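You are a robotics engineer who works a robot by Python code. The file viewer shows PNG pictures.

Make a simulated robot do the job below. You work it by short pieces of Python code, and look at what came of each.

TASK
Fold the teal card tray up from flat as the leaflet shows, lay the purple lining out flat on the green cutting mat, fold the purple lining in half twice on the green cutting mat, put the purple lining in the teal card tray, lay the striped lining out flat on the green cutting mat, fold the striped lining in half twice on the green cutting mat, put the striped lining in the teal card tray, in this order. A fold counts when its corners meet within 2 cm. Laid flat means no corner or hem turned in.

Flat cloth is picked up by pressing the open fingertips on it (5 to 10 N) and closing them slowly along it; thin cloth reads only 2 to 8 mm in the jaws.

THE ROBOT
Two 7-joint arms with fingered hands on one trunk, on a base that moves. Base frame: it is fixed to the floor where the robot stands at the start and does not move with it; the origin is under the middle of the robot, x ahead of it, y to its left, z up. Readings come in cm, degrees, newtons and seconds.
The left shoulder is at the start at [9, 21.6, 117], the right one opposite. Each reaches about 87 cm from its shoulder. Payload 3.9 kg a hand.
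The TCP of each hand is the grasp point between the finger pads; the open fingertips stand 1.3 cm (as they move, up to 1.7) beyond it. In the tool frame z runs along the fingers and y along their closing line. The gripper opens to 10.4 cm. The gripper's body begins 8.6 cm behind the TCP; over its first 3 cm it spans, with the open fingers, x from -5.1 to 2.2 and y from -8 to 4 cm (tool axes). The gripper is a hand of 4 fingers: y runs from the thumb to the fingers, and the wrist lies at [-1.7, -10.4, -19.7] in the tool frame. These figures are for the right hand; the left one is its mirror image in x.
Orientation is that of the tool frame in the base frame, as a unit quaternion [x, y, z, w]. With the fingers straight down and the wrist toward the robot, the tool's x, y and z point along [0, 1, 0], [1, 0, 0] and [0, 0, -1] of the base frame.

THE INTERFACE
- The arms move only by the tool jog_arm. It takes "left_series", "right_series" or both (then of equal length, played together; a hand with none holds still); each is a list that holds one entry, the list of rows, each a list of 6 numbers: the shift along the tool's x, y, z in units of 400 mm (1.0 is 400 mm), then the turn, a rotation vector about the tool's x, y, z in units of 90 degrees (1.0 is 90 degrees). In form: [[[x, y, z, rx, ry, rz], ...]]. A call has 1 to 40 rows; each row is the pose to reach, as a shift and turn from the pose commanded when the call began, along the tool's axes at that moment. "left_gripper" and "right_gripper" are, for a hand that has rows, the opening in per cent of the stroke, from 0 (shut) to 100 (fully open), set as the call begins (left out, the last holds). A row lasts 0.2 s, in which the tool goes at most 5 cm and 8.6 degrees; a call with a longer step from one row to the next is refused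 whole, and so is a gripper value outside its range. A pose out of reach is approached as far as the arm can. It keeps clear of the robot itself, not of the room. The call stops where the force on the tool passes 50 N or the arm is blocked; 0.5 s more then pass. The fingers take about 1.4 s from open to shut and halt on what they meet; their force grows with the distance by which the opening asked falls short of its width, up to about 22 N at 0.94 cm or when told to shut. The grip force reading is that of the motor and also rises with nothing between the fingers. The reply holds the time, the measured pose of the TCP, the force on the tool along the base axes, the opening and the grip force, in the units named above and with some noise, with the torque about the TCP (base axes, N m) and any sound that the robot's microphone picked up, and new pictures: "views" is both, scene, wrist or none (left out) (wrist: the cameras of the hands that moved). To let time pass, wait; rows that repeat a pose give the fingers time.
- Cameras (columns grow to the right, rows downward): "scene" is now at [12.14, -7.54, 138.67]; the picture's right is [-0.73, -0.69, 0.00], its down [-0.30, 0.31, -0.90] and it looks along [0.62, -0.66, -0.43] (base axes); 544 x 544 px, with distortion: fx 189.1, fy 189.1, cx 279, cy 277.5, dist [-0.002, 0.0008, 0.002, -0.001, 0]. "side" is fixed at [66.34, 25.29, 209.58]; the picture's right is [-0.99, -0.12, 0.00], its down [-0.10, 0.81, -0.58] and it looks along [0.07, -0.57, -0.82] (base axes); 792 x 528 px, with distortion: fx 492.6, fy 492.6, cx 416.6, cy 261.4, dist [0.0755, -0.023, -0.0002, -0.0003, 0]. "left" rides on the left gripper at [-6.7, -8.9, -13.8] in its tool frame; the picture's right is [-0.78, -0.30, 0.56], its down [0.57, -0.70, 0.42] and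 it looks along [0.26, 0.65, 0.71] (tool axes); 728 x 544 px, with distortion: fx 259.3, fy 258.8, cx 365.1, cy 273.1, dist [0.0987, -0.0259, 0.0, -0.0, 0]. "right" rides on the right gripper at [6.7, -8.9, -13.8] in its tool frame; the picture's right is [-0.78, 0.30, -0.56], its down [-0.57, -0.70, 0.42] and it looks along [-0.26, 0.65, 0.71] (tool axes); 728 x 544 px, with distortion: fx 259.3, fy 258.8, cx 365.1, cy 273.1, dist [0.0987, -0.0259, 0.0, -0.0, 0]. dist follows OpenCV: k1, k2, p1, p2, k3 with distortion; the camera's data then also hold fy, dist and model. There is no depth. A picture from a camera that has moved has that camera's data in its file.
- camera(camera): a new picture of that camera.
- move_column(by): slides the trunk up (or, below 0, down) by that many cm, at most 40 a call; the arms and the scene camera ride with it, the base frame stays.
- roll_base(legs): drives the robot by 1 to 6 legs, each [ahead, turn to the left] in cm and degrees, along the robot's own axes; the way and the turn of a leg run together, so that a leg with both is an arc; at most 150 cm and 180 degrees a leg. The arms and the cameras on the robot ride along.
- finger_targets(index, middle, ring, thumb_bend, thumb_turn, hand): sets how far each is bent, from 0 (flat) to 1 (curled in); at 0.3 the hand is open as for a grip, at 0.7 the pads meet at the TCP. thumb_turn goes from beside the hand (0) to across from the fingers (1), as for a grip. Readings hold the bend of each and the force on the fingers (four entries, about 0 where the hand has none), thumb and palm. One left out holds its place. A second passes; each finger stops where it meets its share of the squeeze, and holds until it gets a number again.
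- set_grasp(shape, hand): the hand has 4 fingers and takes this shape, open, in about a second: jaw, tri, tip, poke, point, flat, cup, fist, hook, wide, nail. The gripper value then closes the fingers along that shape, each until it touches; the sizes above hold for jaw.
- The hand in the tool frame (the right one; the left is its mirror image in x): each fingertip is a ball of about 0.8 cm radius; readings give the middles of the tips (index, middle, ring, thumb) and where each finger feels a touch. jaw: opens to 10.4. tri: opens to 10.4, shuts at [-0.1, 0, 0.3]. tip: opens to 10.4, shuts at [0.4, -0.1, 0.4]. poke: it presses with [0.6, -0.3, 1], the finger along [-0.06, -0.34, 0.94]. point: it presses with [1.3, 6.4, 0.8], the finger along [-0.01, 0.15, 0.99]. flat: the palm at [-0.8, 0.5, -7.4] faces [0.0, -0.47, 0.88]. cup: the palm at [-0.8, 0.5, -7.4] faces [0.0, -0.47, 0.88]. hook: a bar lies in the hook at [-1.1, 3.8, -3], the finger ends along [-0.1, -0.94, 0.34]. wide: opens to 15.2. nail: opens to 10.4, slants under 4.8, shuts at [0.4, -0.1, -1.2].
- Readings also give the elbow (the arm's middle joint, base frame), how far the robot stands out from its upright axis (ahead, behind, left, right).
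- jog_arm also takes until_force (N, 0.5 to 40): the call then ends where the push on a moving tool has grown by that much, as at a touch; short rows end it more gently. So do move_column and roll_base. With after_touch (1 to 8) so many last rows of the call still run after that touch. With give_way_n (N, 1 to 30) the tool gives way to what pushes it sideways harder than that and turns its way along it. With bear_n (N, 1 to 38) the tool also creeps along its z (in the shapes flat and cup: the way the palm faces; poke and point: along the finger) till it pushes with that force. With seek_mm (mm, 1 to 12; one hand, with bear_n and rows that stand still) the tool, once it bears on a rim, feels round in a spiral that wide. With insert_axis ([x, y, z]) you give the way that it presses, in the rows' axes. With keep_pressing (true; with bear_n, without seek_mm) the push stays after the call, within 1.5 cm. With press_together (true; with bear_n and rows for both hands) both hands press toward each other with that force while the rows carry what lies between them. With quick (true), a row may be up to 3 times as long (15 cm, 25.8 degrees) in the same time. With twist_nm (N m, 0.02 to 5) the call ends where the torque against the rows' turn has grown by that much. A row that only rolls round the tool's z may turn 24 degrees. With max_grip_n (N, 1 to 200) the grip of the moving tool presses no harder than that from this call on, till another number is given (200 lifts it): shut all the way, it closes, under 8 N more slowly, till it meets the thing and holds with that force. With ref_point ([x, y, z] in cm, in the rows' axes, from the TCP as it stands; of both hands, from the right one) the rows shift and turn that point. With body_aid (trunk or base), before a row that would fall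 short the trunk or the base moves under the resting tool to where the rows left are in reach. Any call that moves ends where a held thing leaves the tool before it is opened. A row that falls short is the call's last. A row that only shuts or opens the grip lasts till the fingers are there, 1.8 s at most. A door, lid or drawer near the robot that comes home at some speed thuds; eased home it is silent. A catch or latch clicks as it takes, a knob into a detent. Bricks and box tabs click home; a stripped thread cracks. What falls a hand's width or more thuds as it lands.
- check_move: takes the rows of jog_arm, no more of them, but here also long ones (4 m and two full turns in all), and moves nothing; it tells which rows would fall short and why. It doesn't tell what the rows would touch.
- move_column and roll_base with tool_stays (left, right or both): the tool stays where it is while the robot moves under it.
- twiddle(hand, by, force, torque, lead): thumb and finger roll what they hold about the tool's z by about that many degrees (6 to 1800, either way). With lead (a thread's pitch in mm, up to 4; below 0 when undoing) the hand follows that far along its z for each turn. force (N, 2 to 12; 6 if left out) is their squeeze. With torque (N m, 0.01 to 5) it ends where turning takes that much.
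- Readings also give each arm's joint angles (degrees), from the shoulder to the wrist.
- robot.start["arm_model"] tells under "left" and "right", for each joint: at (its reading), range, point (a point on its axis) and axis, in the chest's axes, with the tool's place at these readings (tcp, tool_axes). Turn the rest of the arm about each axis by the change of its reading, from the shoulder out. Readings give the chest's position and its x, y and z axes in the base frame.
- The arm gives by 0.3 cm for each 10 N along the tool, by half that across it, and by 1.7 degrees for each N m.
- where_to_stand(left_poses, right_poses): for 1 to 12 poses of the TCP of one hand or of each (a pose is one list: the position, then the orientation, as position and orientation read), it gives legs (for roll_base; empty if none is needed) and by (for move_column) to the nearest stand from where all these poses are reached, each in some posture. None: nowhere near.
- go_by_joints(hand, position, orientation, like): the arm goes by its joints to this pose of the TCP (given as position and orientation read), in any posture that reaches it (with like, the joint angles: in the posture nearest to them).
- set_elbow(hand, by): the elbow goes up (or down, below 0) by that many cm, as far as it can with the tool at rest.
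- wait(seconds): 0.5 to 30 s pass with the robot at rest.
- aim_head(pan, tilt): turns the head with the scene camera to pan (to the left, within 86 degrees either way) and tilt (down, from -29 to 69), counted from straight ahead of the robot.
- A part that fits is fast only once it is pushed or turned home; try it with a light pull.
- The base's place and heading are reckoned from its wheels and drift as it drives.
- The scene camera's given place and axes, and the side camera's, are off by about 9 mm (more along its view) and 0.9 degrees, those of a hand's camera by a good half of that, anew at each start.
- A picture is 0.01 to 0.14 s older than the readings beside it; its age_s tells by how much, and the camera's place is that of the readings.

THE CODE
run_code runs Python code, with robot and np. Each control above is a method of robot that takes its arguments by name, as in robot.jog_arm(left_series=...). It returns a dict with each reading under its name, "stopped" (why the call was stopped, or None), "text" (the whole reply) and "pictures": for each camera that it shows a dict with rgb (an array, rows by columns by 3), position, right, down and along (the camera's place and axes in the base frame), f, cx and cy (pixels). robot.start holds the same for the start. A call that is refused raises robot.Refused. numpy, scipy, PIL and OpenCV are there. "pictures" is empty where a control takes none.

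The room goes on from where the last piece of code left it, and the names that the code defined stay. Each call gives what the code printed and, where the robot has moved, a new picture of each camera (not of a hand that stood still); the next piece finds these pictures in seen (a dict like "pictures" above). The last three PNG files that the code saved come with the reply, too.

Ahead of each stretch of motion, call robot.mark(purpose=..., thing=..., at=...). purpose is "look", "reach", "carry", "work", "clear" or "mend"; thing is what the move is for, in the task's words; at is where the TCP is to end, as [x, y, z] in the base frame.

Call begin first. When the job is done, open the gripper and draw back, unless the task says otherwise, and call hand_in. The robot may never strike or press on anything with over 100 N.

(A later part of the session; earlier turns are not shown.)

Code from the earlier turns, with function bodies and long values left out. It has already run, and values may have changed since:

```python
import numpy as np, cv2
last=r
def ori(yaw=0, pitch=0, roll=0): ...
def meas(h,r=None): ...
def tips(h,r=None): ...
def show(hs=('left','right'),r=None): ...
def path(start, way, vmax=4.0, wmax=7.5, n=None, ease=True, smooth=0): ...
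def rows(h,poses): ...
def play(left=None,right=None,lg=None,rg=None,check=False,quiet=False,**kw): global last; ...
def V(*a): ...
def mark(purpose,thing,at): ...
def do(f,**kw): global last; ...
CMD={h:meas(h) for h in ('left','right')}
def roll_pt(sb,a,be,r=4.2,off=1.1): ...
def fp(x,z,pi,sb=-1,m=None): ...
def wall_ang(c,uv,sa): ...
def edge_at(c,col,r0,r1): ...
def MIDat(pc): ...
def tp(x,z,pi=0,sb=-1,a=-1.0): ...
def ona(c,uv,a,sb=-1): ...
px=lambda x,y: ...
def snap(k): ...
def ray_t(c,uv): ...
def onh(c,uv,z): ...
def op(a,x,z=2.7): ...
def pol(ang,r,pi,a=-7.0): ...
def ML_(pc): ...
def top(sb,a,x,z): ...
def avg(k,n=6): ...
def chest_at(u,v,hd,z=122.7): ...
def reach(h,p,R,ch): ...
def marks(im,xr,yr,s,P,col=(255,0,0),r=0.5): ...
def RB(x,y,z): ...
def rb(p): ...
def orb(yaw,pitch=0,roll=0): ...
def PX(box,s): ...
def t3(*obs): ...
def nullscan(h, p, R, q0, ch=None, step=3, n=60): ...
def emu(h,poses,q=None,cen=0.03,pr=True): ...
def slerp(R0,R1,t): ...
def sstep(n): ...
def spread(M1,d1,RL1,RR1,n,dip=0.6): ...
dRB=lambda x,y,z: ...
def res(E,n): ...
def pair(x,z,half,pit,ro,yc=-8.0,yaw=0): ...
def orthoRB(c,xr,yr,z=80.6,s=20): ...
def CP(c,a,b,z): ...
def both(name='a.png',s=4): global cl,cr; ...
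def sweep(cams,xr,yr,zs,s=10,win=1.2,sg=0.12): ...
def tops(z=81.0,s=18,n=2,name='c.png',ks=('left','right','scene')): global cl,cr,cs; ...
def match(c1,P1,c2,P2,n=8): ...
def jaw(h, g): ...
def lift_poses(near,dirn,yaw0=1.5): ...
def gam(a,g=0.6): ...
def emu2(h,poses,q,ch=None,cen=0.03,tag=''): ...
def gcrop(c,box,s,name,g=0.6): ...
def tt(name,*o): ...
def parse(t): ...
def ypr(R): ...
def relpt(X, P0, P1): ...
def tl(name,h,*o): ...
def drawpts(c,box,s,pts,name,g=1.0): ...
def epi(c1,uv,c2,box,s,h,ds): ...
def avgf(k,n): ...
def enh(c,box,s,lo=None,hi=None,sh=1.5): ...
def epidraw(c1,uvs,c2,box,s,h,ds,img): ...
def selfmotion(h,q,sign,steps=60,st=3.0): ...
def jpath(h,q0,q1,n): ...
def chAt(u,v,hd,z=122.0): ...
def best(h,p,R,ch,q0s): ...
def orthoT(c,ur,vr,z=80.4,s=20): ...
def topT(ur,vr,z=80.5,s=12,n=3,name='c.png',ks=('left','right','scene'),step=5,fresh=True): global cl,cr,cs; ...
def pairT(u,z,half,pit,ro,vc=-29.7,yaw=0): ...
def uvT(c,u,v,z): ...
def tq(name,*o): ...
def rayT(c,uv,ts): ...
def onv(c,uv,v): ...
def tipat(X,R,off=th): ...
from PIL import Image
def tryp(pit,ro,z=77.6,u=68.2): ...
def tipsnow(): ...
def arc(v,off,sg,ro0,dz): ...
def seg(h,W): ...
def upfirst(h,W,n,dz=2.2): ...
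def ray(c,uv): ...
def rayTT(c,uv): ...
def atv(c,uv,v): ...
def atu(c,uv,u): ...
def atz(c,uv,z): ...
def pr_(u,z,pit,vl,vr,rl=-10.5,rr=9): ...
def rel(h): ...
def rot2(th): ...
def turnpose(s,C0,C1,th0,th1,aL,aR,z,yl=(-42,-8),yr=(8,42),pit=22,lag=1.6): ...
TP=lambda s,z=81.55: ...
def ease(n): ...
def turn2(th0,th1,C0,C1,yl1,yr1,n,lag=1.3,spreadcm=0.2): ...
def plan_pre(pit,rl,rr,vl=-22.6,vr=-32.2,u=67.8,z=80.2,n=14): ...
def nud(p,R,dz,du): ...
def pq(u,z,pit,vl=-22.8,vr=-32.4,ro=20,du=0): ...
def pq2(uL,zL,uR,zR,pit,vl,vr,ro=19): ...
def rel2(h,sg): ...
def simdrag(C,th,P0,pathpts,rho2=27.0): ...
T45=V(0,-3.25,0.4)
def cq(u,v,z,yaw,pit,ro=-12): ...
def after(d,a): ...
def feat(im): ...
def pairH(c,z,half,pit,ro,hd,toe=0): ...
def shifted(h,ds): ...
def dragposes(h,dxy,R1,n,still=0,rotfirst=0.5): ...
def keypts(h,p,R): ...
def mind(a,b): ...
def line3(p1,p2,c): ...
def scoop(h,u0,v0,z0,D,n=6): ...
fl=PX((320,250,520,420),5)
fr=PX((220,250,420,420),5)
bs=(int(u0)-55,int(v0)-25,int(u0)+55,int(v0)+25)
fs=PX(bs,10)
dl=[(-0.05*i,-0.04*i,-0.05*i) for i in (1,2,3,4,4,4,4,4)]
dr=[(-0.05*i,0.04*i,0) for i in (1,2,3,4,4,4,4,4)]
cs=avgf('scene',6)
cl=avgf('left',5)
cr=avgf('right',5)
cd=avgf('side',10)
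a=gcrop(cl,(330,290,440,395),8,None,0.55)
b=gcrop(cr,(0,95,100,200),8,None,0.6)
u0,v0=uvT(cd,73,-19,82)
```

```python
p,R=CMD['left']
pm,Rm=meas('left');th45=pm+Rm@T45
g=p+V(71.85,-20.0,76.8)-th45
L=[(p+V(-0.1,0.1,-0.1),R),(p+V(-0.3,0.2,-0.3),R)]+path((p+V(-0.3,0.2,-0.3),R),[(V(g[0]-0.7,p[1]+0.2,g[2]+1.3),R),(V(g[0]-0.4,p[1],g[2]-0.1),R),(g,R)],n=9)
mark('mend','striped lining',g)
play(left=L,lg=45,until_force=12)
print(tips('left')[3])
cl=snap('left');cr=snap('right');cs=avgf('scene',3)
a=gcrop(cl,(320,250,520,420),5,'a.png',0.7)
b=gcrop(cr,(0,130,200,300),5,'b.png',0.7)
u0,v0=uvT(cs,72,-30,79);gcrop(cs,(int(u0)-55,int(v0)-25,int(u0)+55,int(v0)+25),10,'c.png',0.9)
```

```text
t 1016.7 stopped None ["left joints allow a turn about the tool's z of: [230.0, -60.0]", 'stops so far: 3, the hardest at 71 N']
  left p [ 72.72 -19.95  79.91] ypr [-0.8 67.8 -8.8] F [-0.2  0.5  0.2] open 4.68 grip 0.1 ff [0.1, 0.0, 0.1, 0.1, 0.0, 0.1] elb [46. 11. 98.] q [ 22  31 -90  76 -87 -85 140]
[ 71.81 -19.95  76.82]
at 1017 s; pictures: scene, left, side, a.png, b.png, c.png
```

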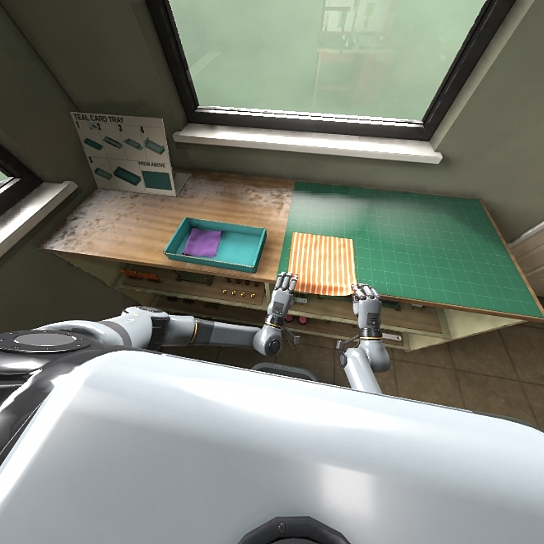

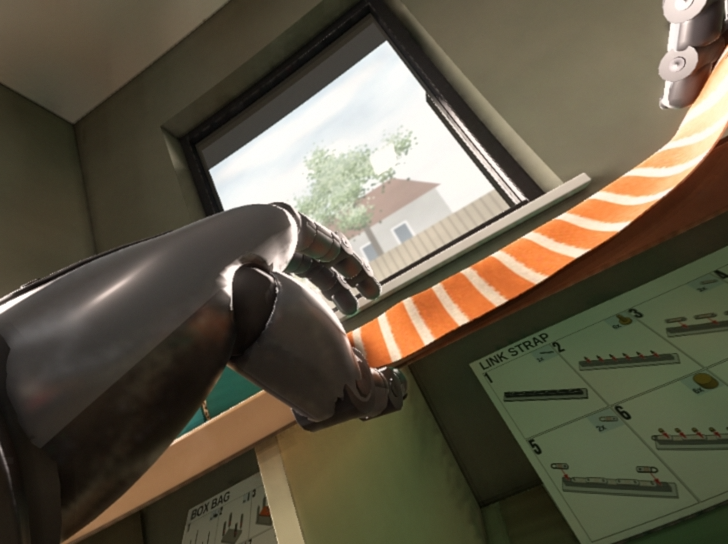

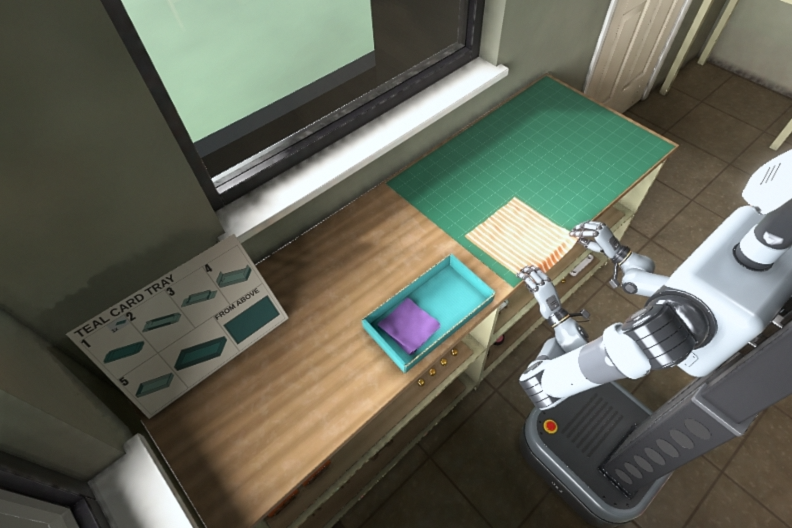

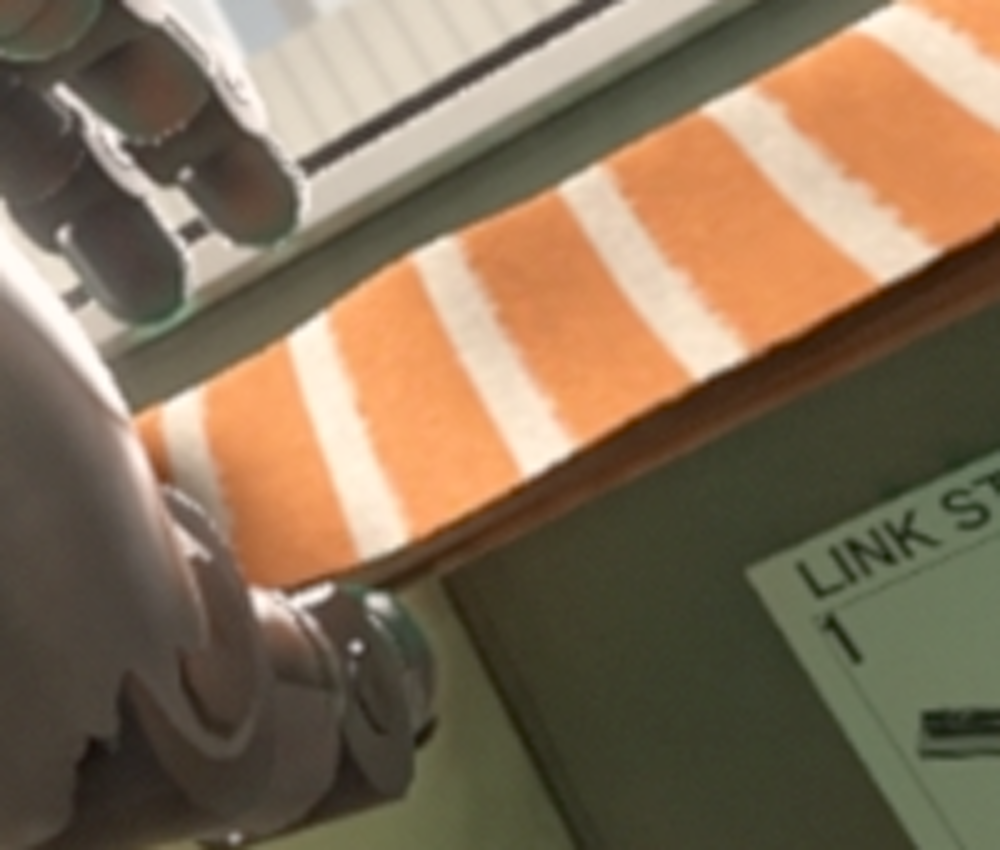

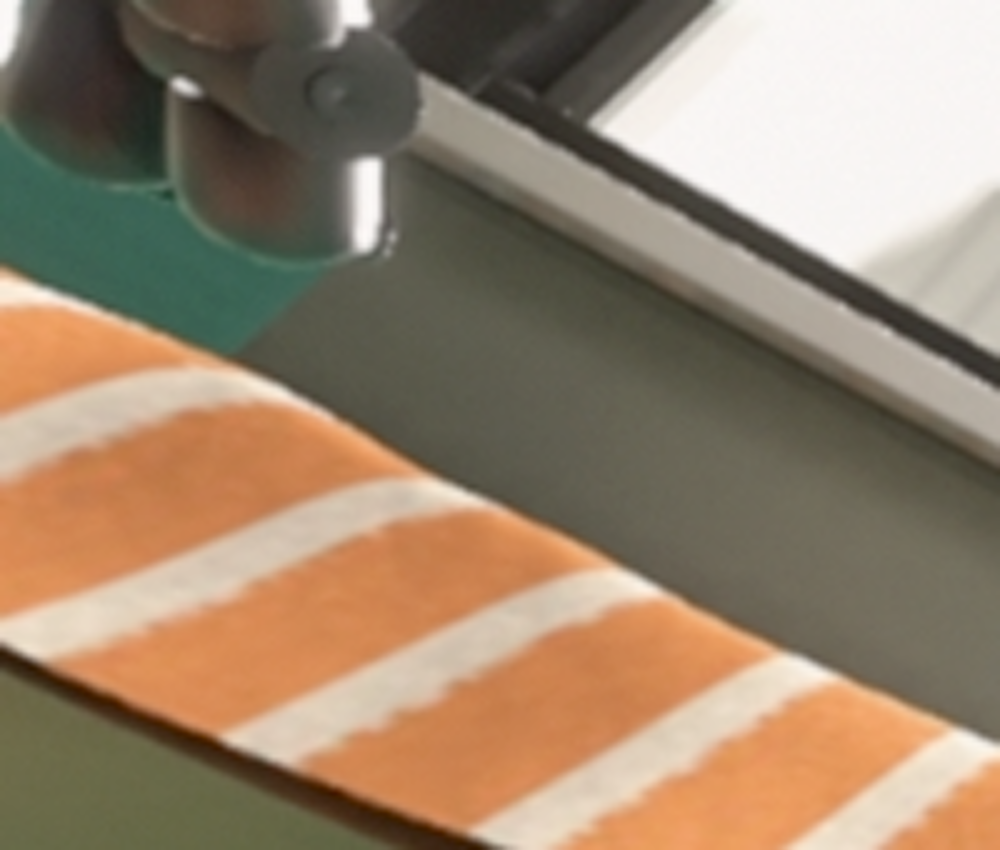

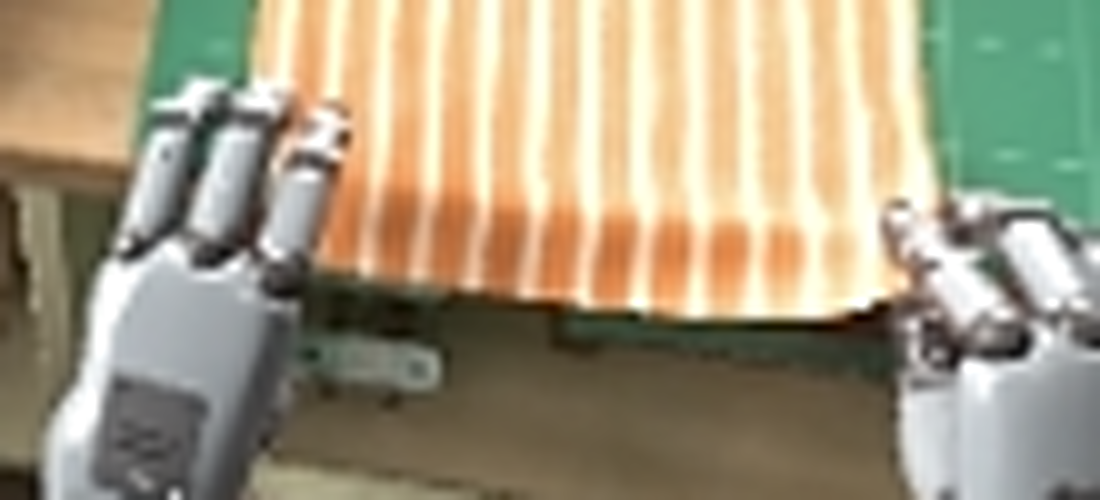

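```python
fl=PX((320,250,520,420),5);fr=PX((0,130,200,300),5)
tq('s3',(cl,fl(550,463)),(cr,fr(25,655)));tq('s4',(cl,fl(722,368)),(cr,fr(262,755)));print(atu(cl,fl(385,550),71.4).round(2))
D3=[(0.1,0.25),(0.1,0.6),(-0.05,1.0),(-0.3,1.45),(-0.55,1.9),(-0.7,2.35),(-0.75,2.7),(-0.6,2.9),(-0.35,3.0),(-0.1,3.0),(-0.05,3.0)]
L=shifted('left',[(a,0,b) for a,b in D3])
play(left=L,until_force=12)
print(tips('left')[3])
cl=snap('left');cr=snap('right');cs=avgf('scene',3)
a=gcrop(cl,(320,250,520,420),5,'a.png',0.7)
b=gcrop(cr,(0,100,200,270),5,'b.png',0.7)
u0,v0=uvT(cs,72,-30,79);gcrop(cs,(int(u0)-55,int(v0)-25,int(u0)+55,int(v0)+25),10,'c.png',0.9)
```

```text
s3 [ 73.77 -22.87  77.61] [0.13 0.13]
s4 [ 73.65 -25.16  77.71] [0.12 0.12]
[ 71.4  -21.    77.74]
t 1019.3 stopped None ["left joints allow a turn about the tool's z of: [220.0, -70.0]", 'stops so far: 3, the hardest at 71 N']
  left p [ 72.68 -19.77  82.91] ypr [-0.8 67.8 -8.8] F [-0.3 -0.3 -0.1] open 4.68 grip 0.0 ff [0.0, 0.0, 0.1, 0.0, 0.0, 0.0] elb [47. 14. 99.] q [ 23  35 -90  84 -86 -84 136]
[ 71.77 -19.76  79.82]
at 1019 s; pictures: scene, left, side, a.png, b.png, c.png
```

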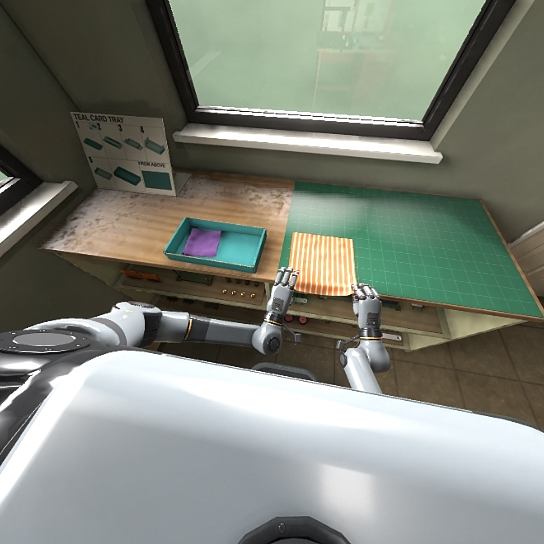

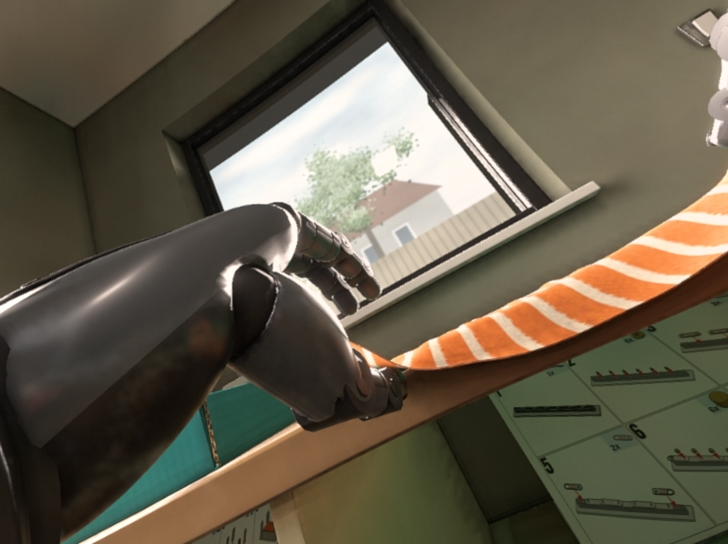

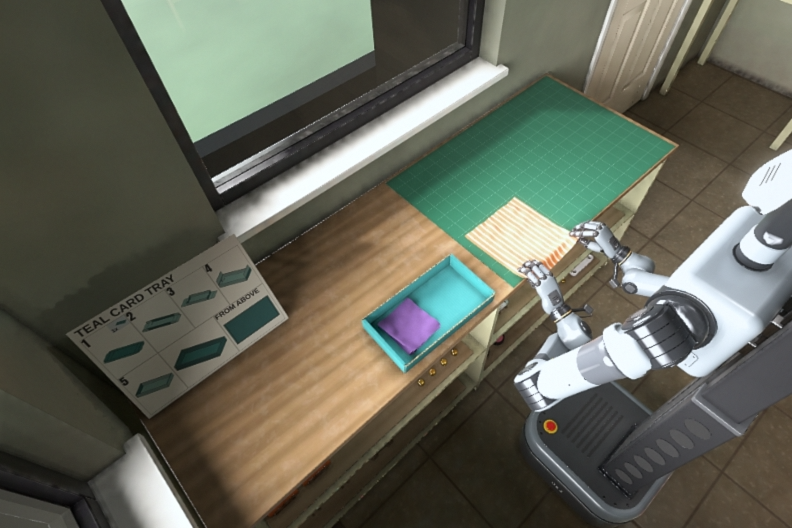

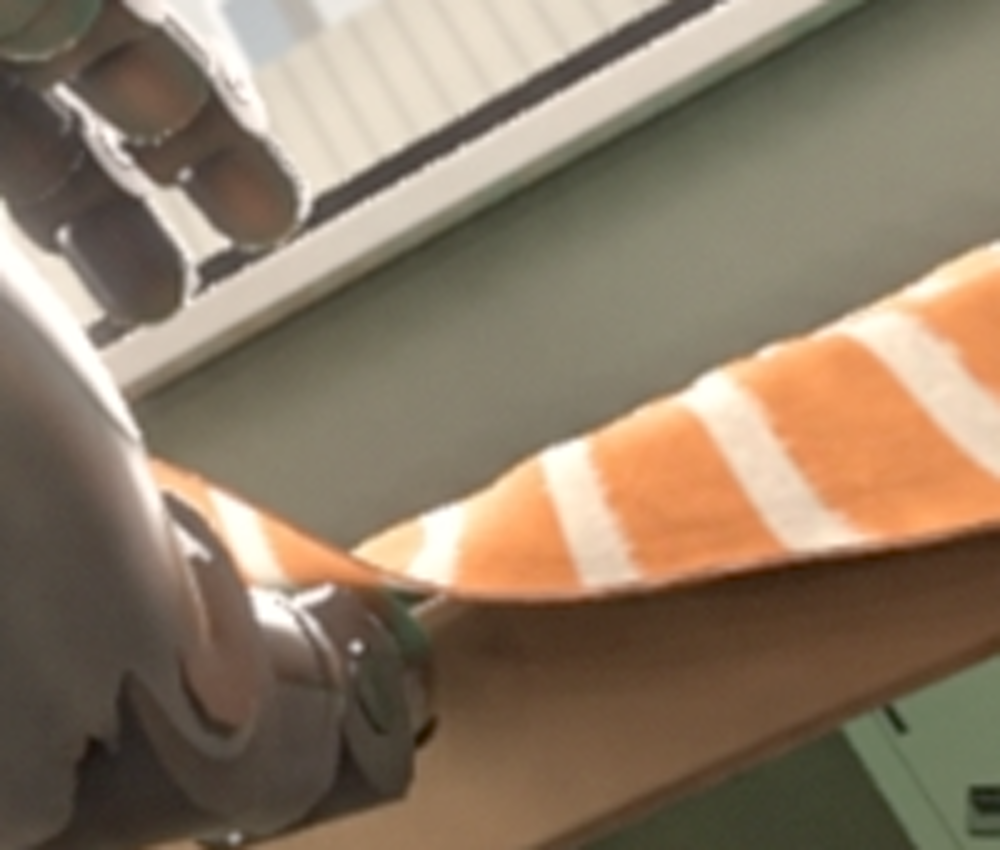

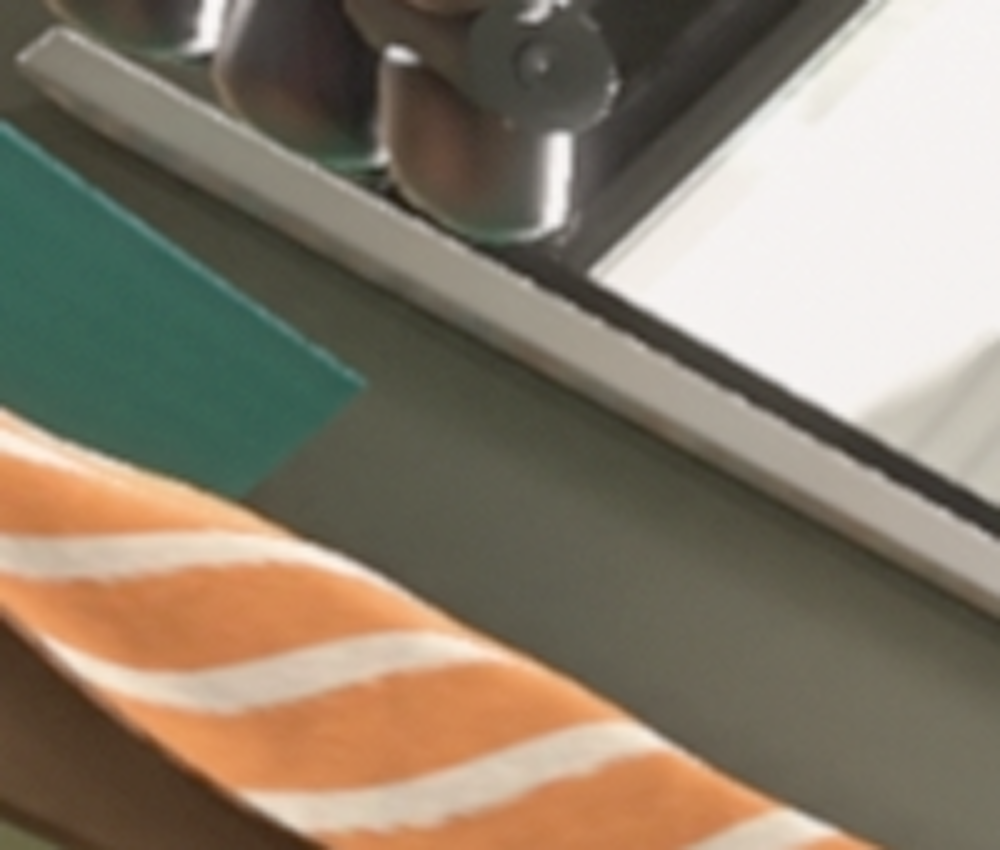

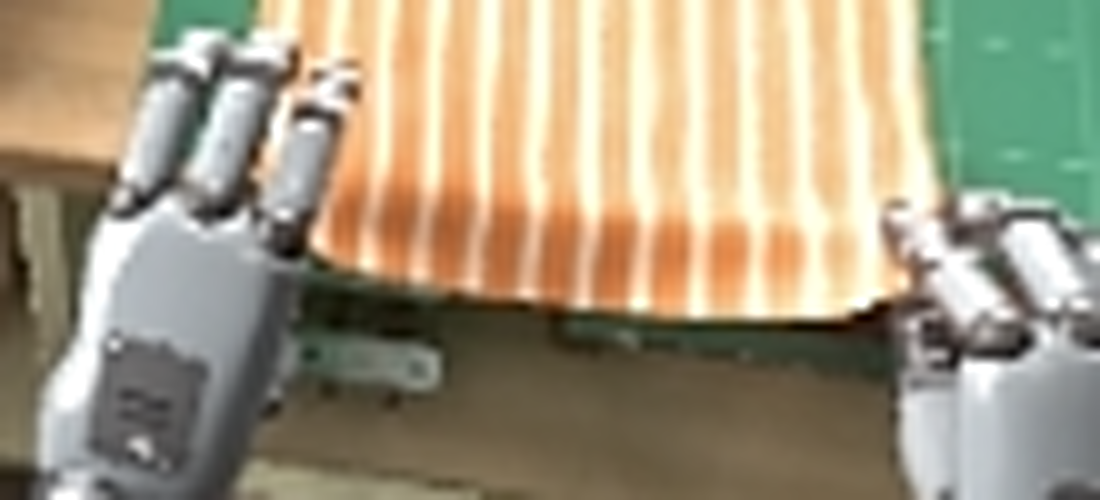

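```python
d=V(-0.75,-0.25,-1.2)
L=shifted('left',[tuple(d*s) for s in (0.3,0.65,0.95,1,1,1,1)])
mark('work','striped lining',L[-1][0])
play(left=L,lg=0,max_grip_n=9)
print(tips('left'),last['left_fingertips'])
cl=snap('left');cr=snap('right');cs=avgf('scene',2)
a=gcrop(cl,(320,250,520,420),5,'a.png',0.7)
b=gcrop(cr,(0,100,200,270),5,'b.png',0.7)
u0,v0=uvT(cs,72,-30,79);gcrop(cs,(int(u0)-55,int(v0)-25,int(u0)+55,int(v0)+25),10,'c.png',0.9)
```

```text
t 1021.3 stopped None ["left joints allow a turn about the tool's z of: [230.0, -60.0]", 'stops so far: 3, the hardest at 71 N']
  left p [ 72.   -20.02  81.71] ypr [-0.8 67.8 -8.8] F [-0.7 -0.2  0.4] open 0.01 grip 0.0 ff [0.0, 0.0, 0.0, 0.1, 0.1, 0.0] elb [46. 13. 99.] q [ 22  33 -90  81 -86 -85 137]
[[ 72.52 -20.8   82.01]
 [ 72.66 -19.01  81.86]
 [ 72.75 -17.04  82.16]
 [ 71.77 -20.01  80.43]] [[-0.7, 0.48, 0.5], [1.09, 0.38, 0.38], [3.03, 0.68, 0.01], [0.05, -1.27, 0.27]]
at 1023 s; pictures: scene, left, side, a.png, b.png, c.png
```

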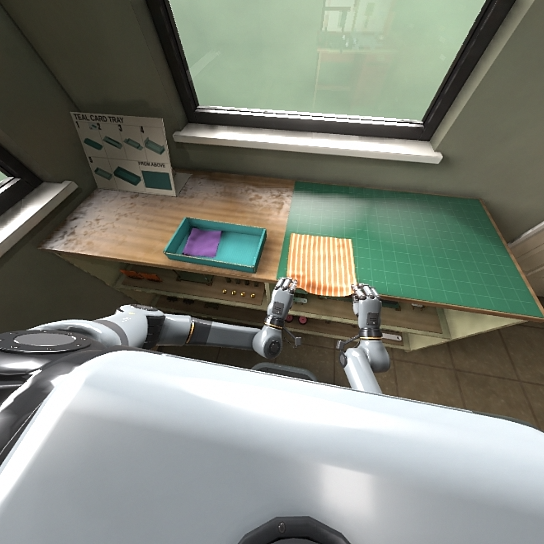

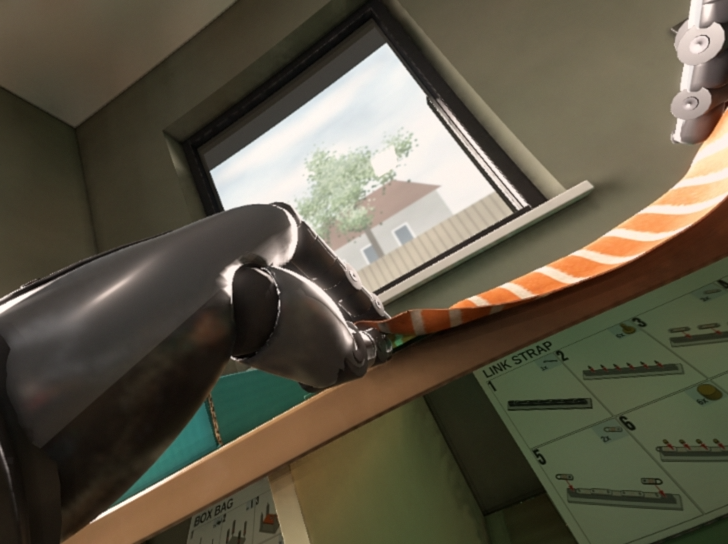

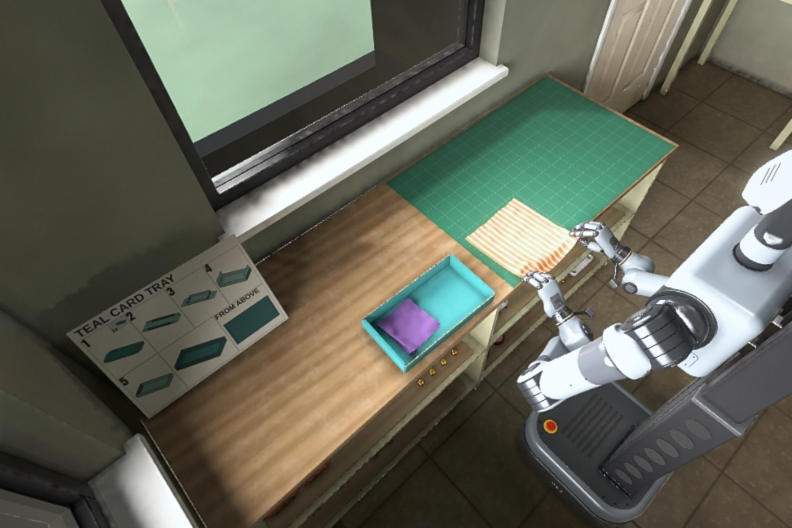

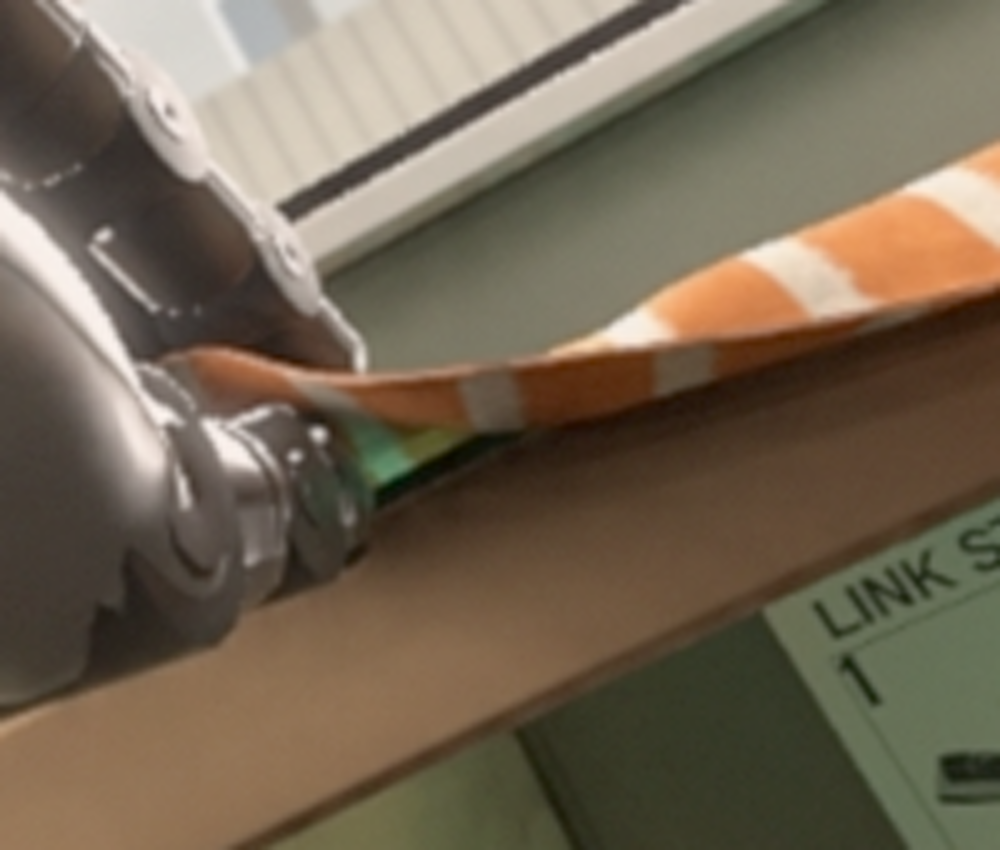

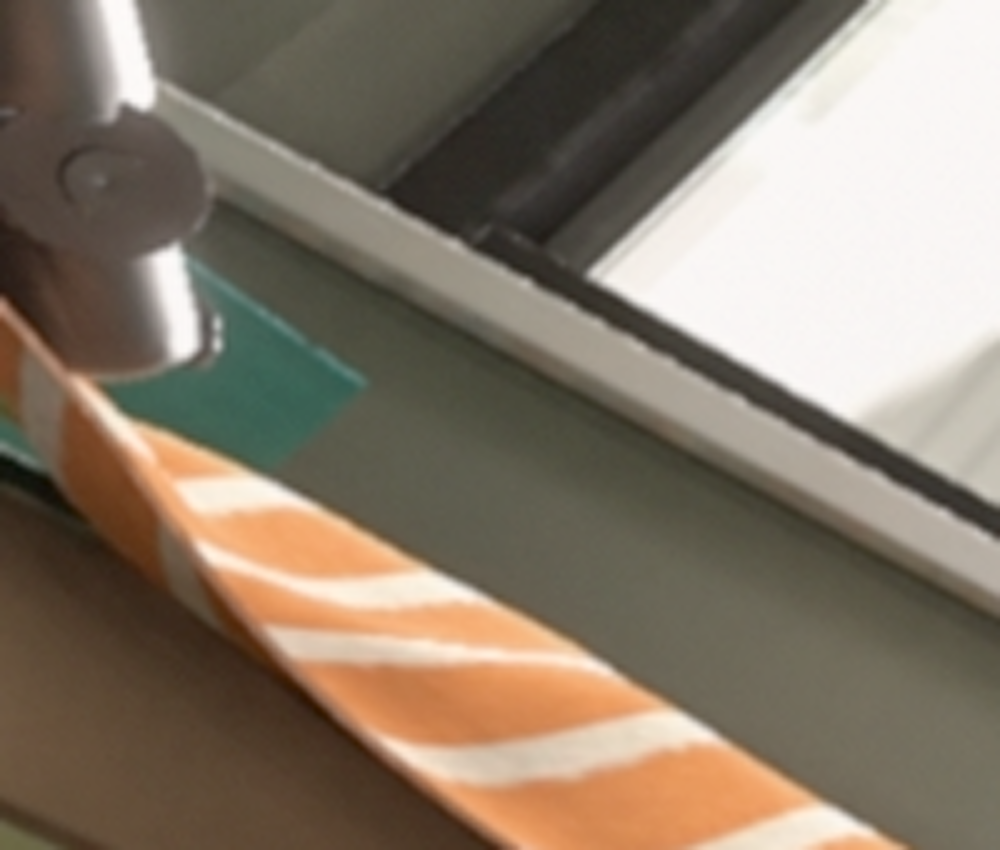

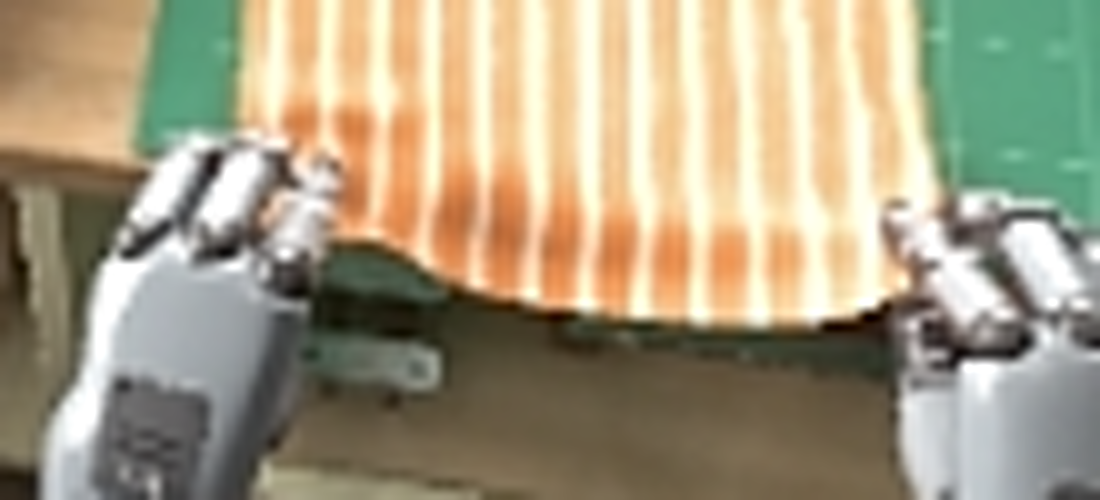

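```python
do('wait',seconds=0.6);show()
print(last['left_fingertips'],last['left_bend'],last['right_fingertips'])
cl=snap('left')
a=gcrop(cl,(320,270,460,400),6,'a.png',0.55)
```

```text
t 1028.0 stopped None ['stops so far: 3, the hardest at 71 N']
  left p [ 71.98 -20.02  81.73] ypr [-0.8 67.8 -8.8] F [-0.1 -0.5  1.7] open 0.01 grip 9.4 ff [0.0, 0.1, 0.0, 0.0, 0.0, 0.1] elb [46. 13. 99.] q [ 22  33 -90  81 -86 -85 137]
  right p [ 72.48 -41.26  83.24] ypr [ 0.8 67.1  9.5] F [ 0.6 -0.9 -0.1] open 0.0 grip 9.1 ff [0.1, 0.1, 0.0, 0.0, 0.0, 0.0] elb [ 20. -48.  97.] q [-32  12 -22 102  12  36  -7]
[[-0.7, 0.34, 0.4], [1.07, 0.15, 0.43], [2.92, 0.06, 0.0], [0.02, -1.01, 0.31]] [0.7, 0.71, 0.72, 0.7, 1.0] [[0.67, 0.28, 0.34], [-1.12, 0.11, 0.35], [-2.88, 0.1, 0.16], [0.04, -0.9, 0.37]]
at 1029 s; pictures: scene, side, a.png
```

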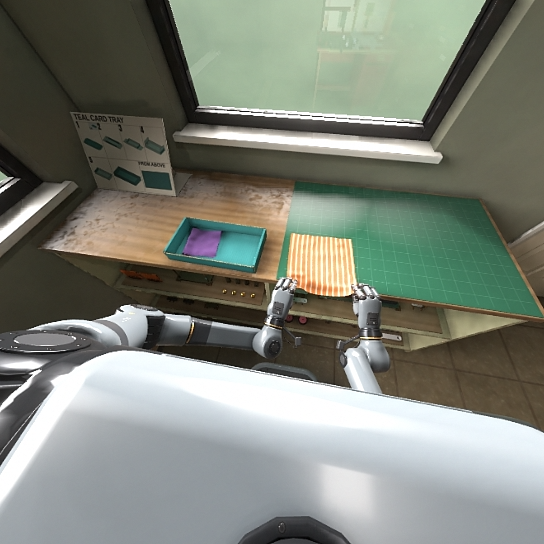

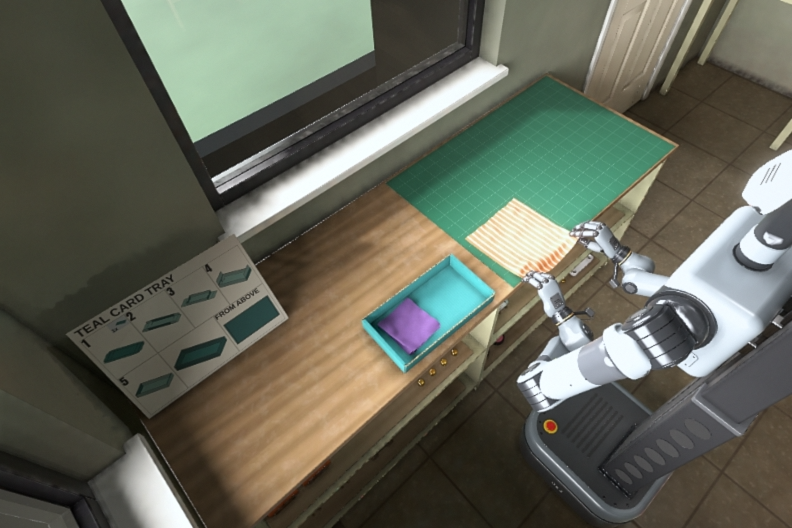

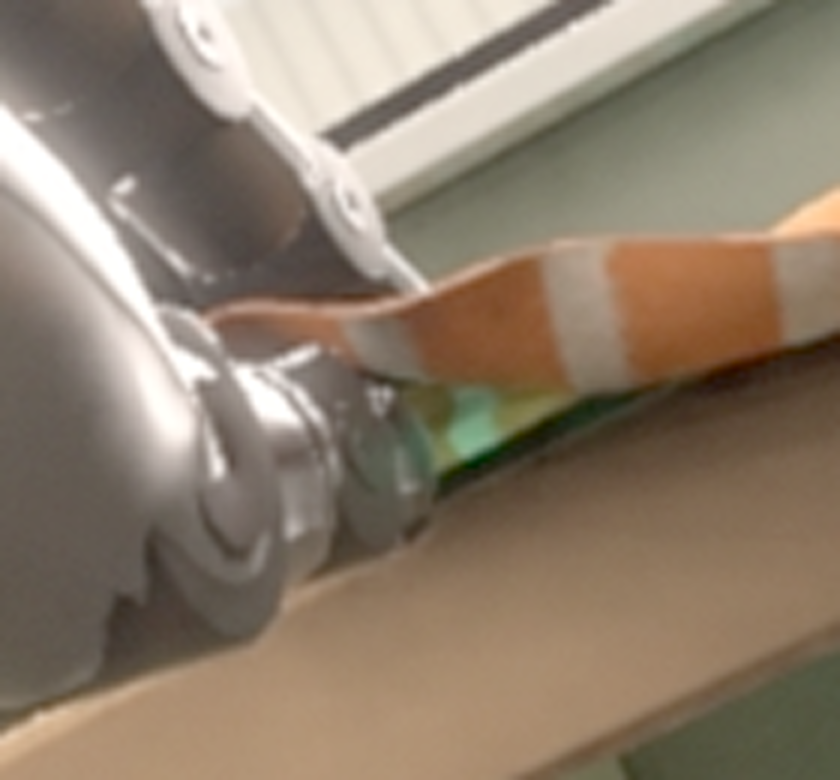

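```python
def fq(u,z,pit,vl,vr,du=0,rl=-10,rr=10): return (V(u-du/2,vl,z),ori(0,pit,rl)),(V(u+du/2,vr,z),ori(0,pit,rr))
W=[fq(72.6,83.8,66,-20.1,-41.2,0.3),fq(74.6,86.3,52,-20.0,-41.0,0.4),fq(79,88.8,32,-19.9,-40.9,0.6),fq(84,89.8,14,-19.8,-40.8,0.8),fq(89,88,1,-19.7,-40.7,0.8),fq(92,85.6,-5,-19.7,-40.7,0.8)]
L=path(CMD['left'],[w[0] for w in W],n=24,smooth=2);Rr=path(CMD['right'],[w[1] for w in W],n=24,smooth=2)
print([round(float(np.linalg.norm(a[0]-b[0])),1) for a,b in zip(L,Rr)]);print([float(mind(a,b)) for a,b in zip(L,Rr)][::4])
emu2('left',L,last['left_joint angles']);emu2('right',Rr,last['right_joint angles'])
c=robot.check_move(left_series=rows('left',L),right_series=rows('right',Rr));print(c['text'][:60])
if c['text'].startswith('every row'):
    mark('work','striped lining',W[-1][0][0])
    play(left=L,right=Rr)
    cl=snap('left');cr=snap('right');cs=avgf('scene',2)
    gcrop(cl,(300,60,728,480),2.3,'a.png',0.8)
    gcrop(cr,(0,60,428,480),2.3,'b.png',0.8)
    topT((74,104),(-47,-13),80.5,13,name='c.png',fresh=False)
```

```text
[21.1, 21.1, 21.1, 21.0, 21.0, 21.0, 21.0, 21.0, 21.0, 21.0, 21.0, 21.0, 21.0, 21.0, 21.0, 21.0, 21.0, 21.0, 21.0, 21.0, 21.0, 21.0, 21.0, 21.0]
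[12.7, 12.6, 12.6, 12.6, 12.6, 12.6]
 left end [ 43.  28. -54.  86.  28. -65.  64.] maxstep 7 err 0.0 margin 30 elb [ 57.   9. 105.]
 right end [ 25.  14. -12.  87.  18. -73.  23.] maxstep 7 err 0.0 margin 20 elb [ 50. -50.  98.]
every row is in reach
left fingertips at the last pose, as n
t 1036.4 stopped None ["left joints allow a turn about the tool's z of: [100.0, -90.0]", "right joints allow a turn about the tool's z of: [100.0, -90.0]", 'stops so far: 3, the hardest at 71 N']
  left p [ 91.49 -19.6   85.32] ypr [ 0.2 -5.3 -9.8] F [-0.4  0.5  0.4] open 0.01 grip 9.1 ff [0.0, 0.1, 0.0, 0.1, 0.0, 0.0] elb [ 59.  11. 109.] q [ 52  35 -67  88  35 -60  73]
  right p [ 92.38 -40.88  85.15] ypr [ 0.6 -5.5  9.9] F [ 0.1  0.1 -0.1] open 0.0 grip 9.0 ff [0.0, 0.1, 0.1, 0.0, 0.0, 0.1] elb [ 50. -50.  98.] q [ 25  14 -12  86  17 -74  22]
at 1038 s; pictures: scene, right, left, side, a.png, b.png, c.png
```

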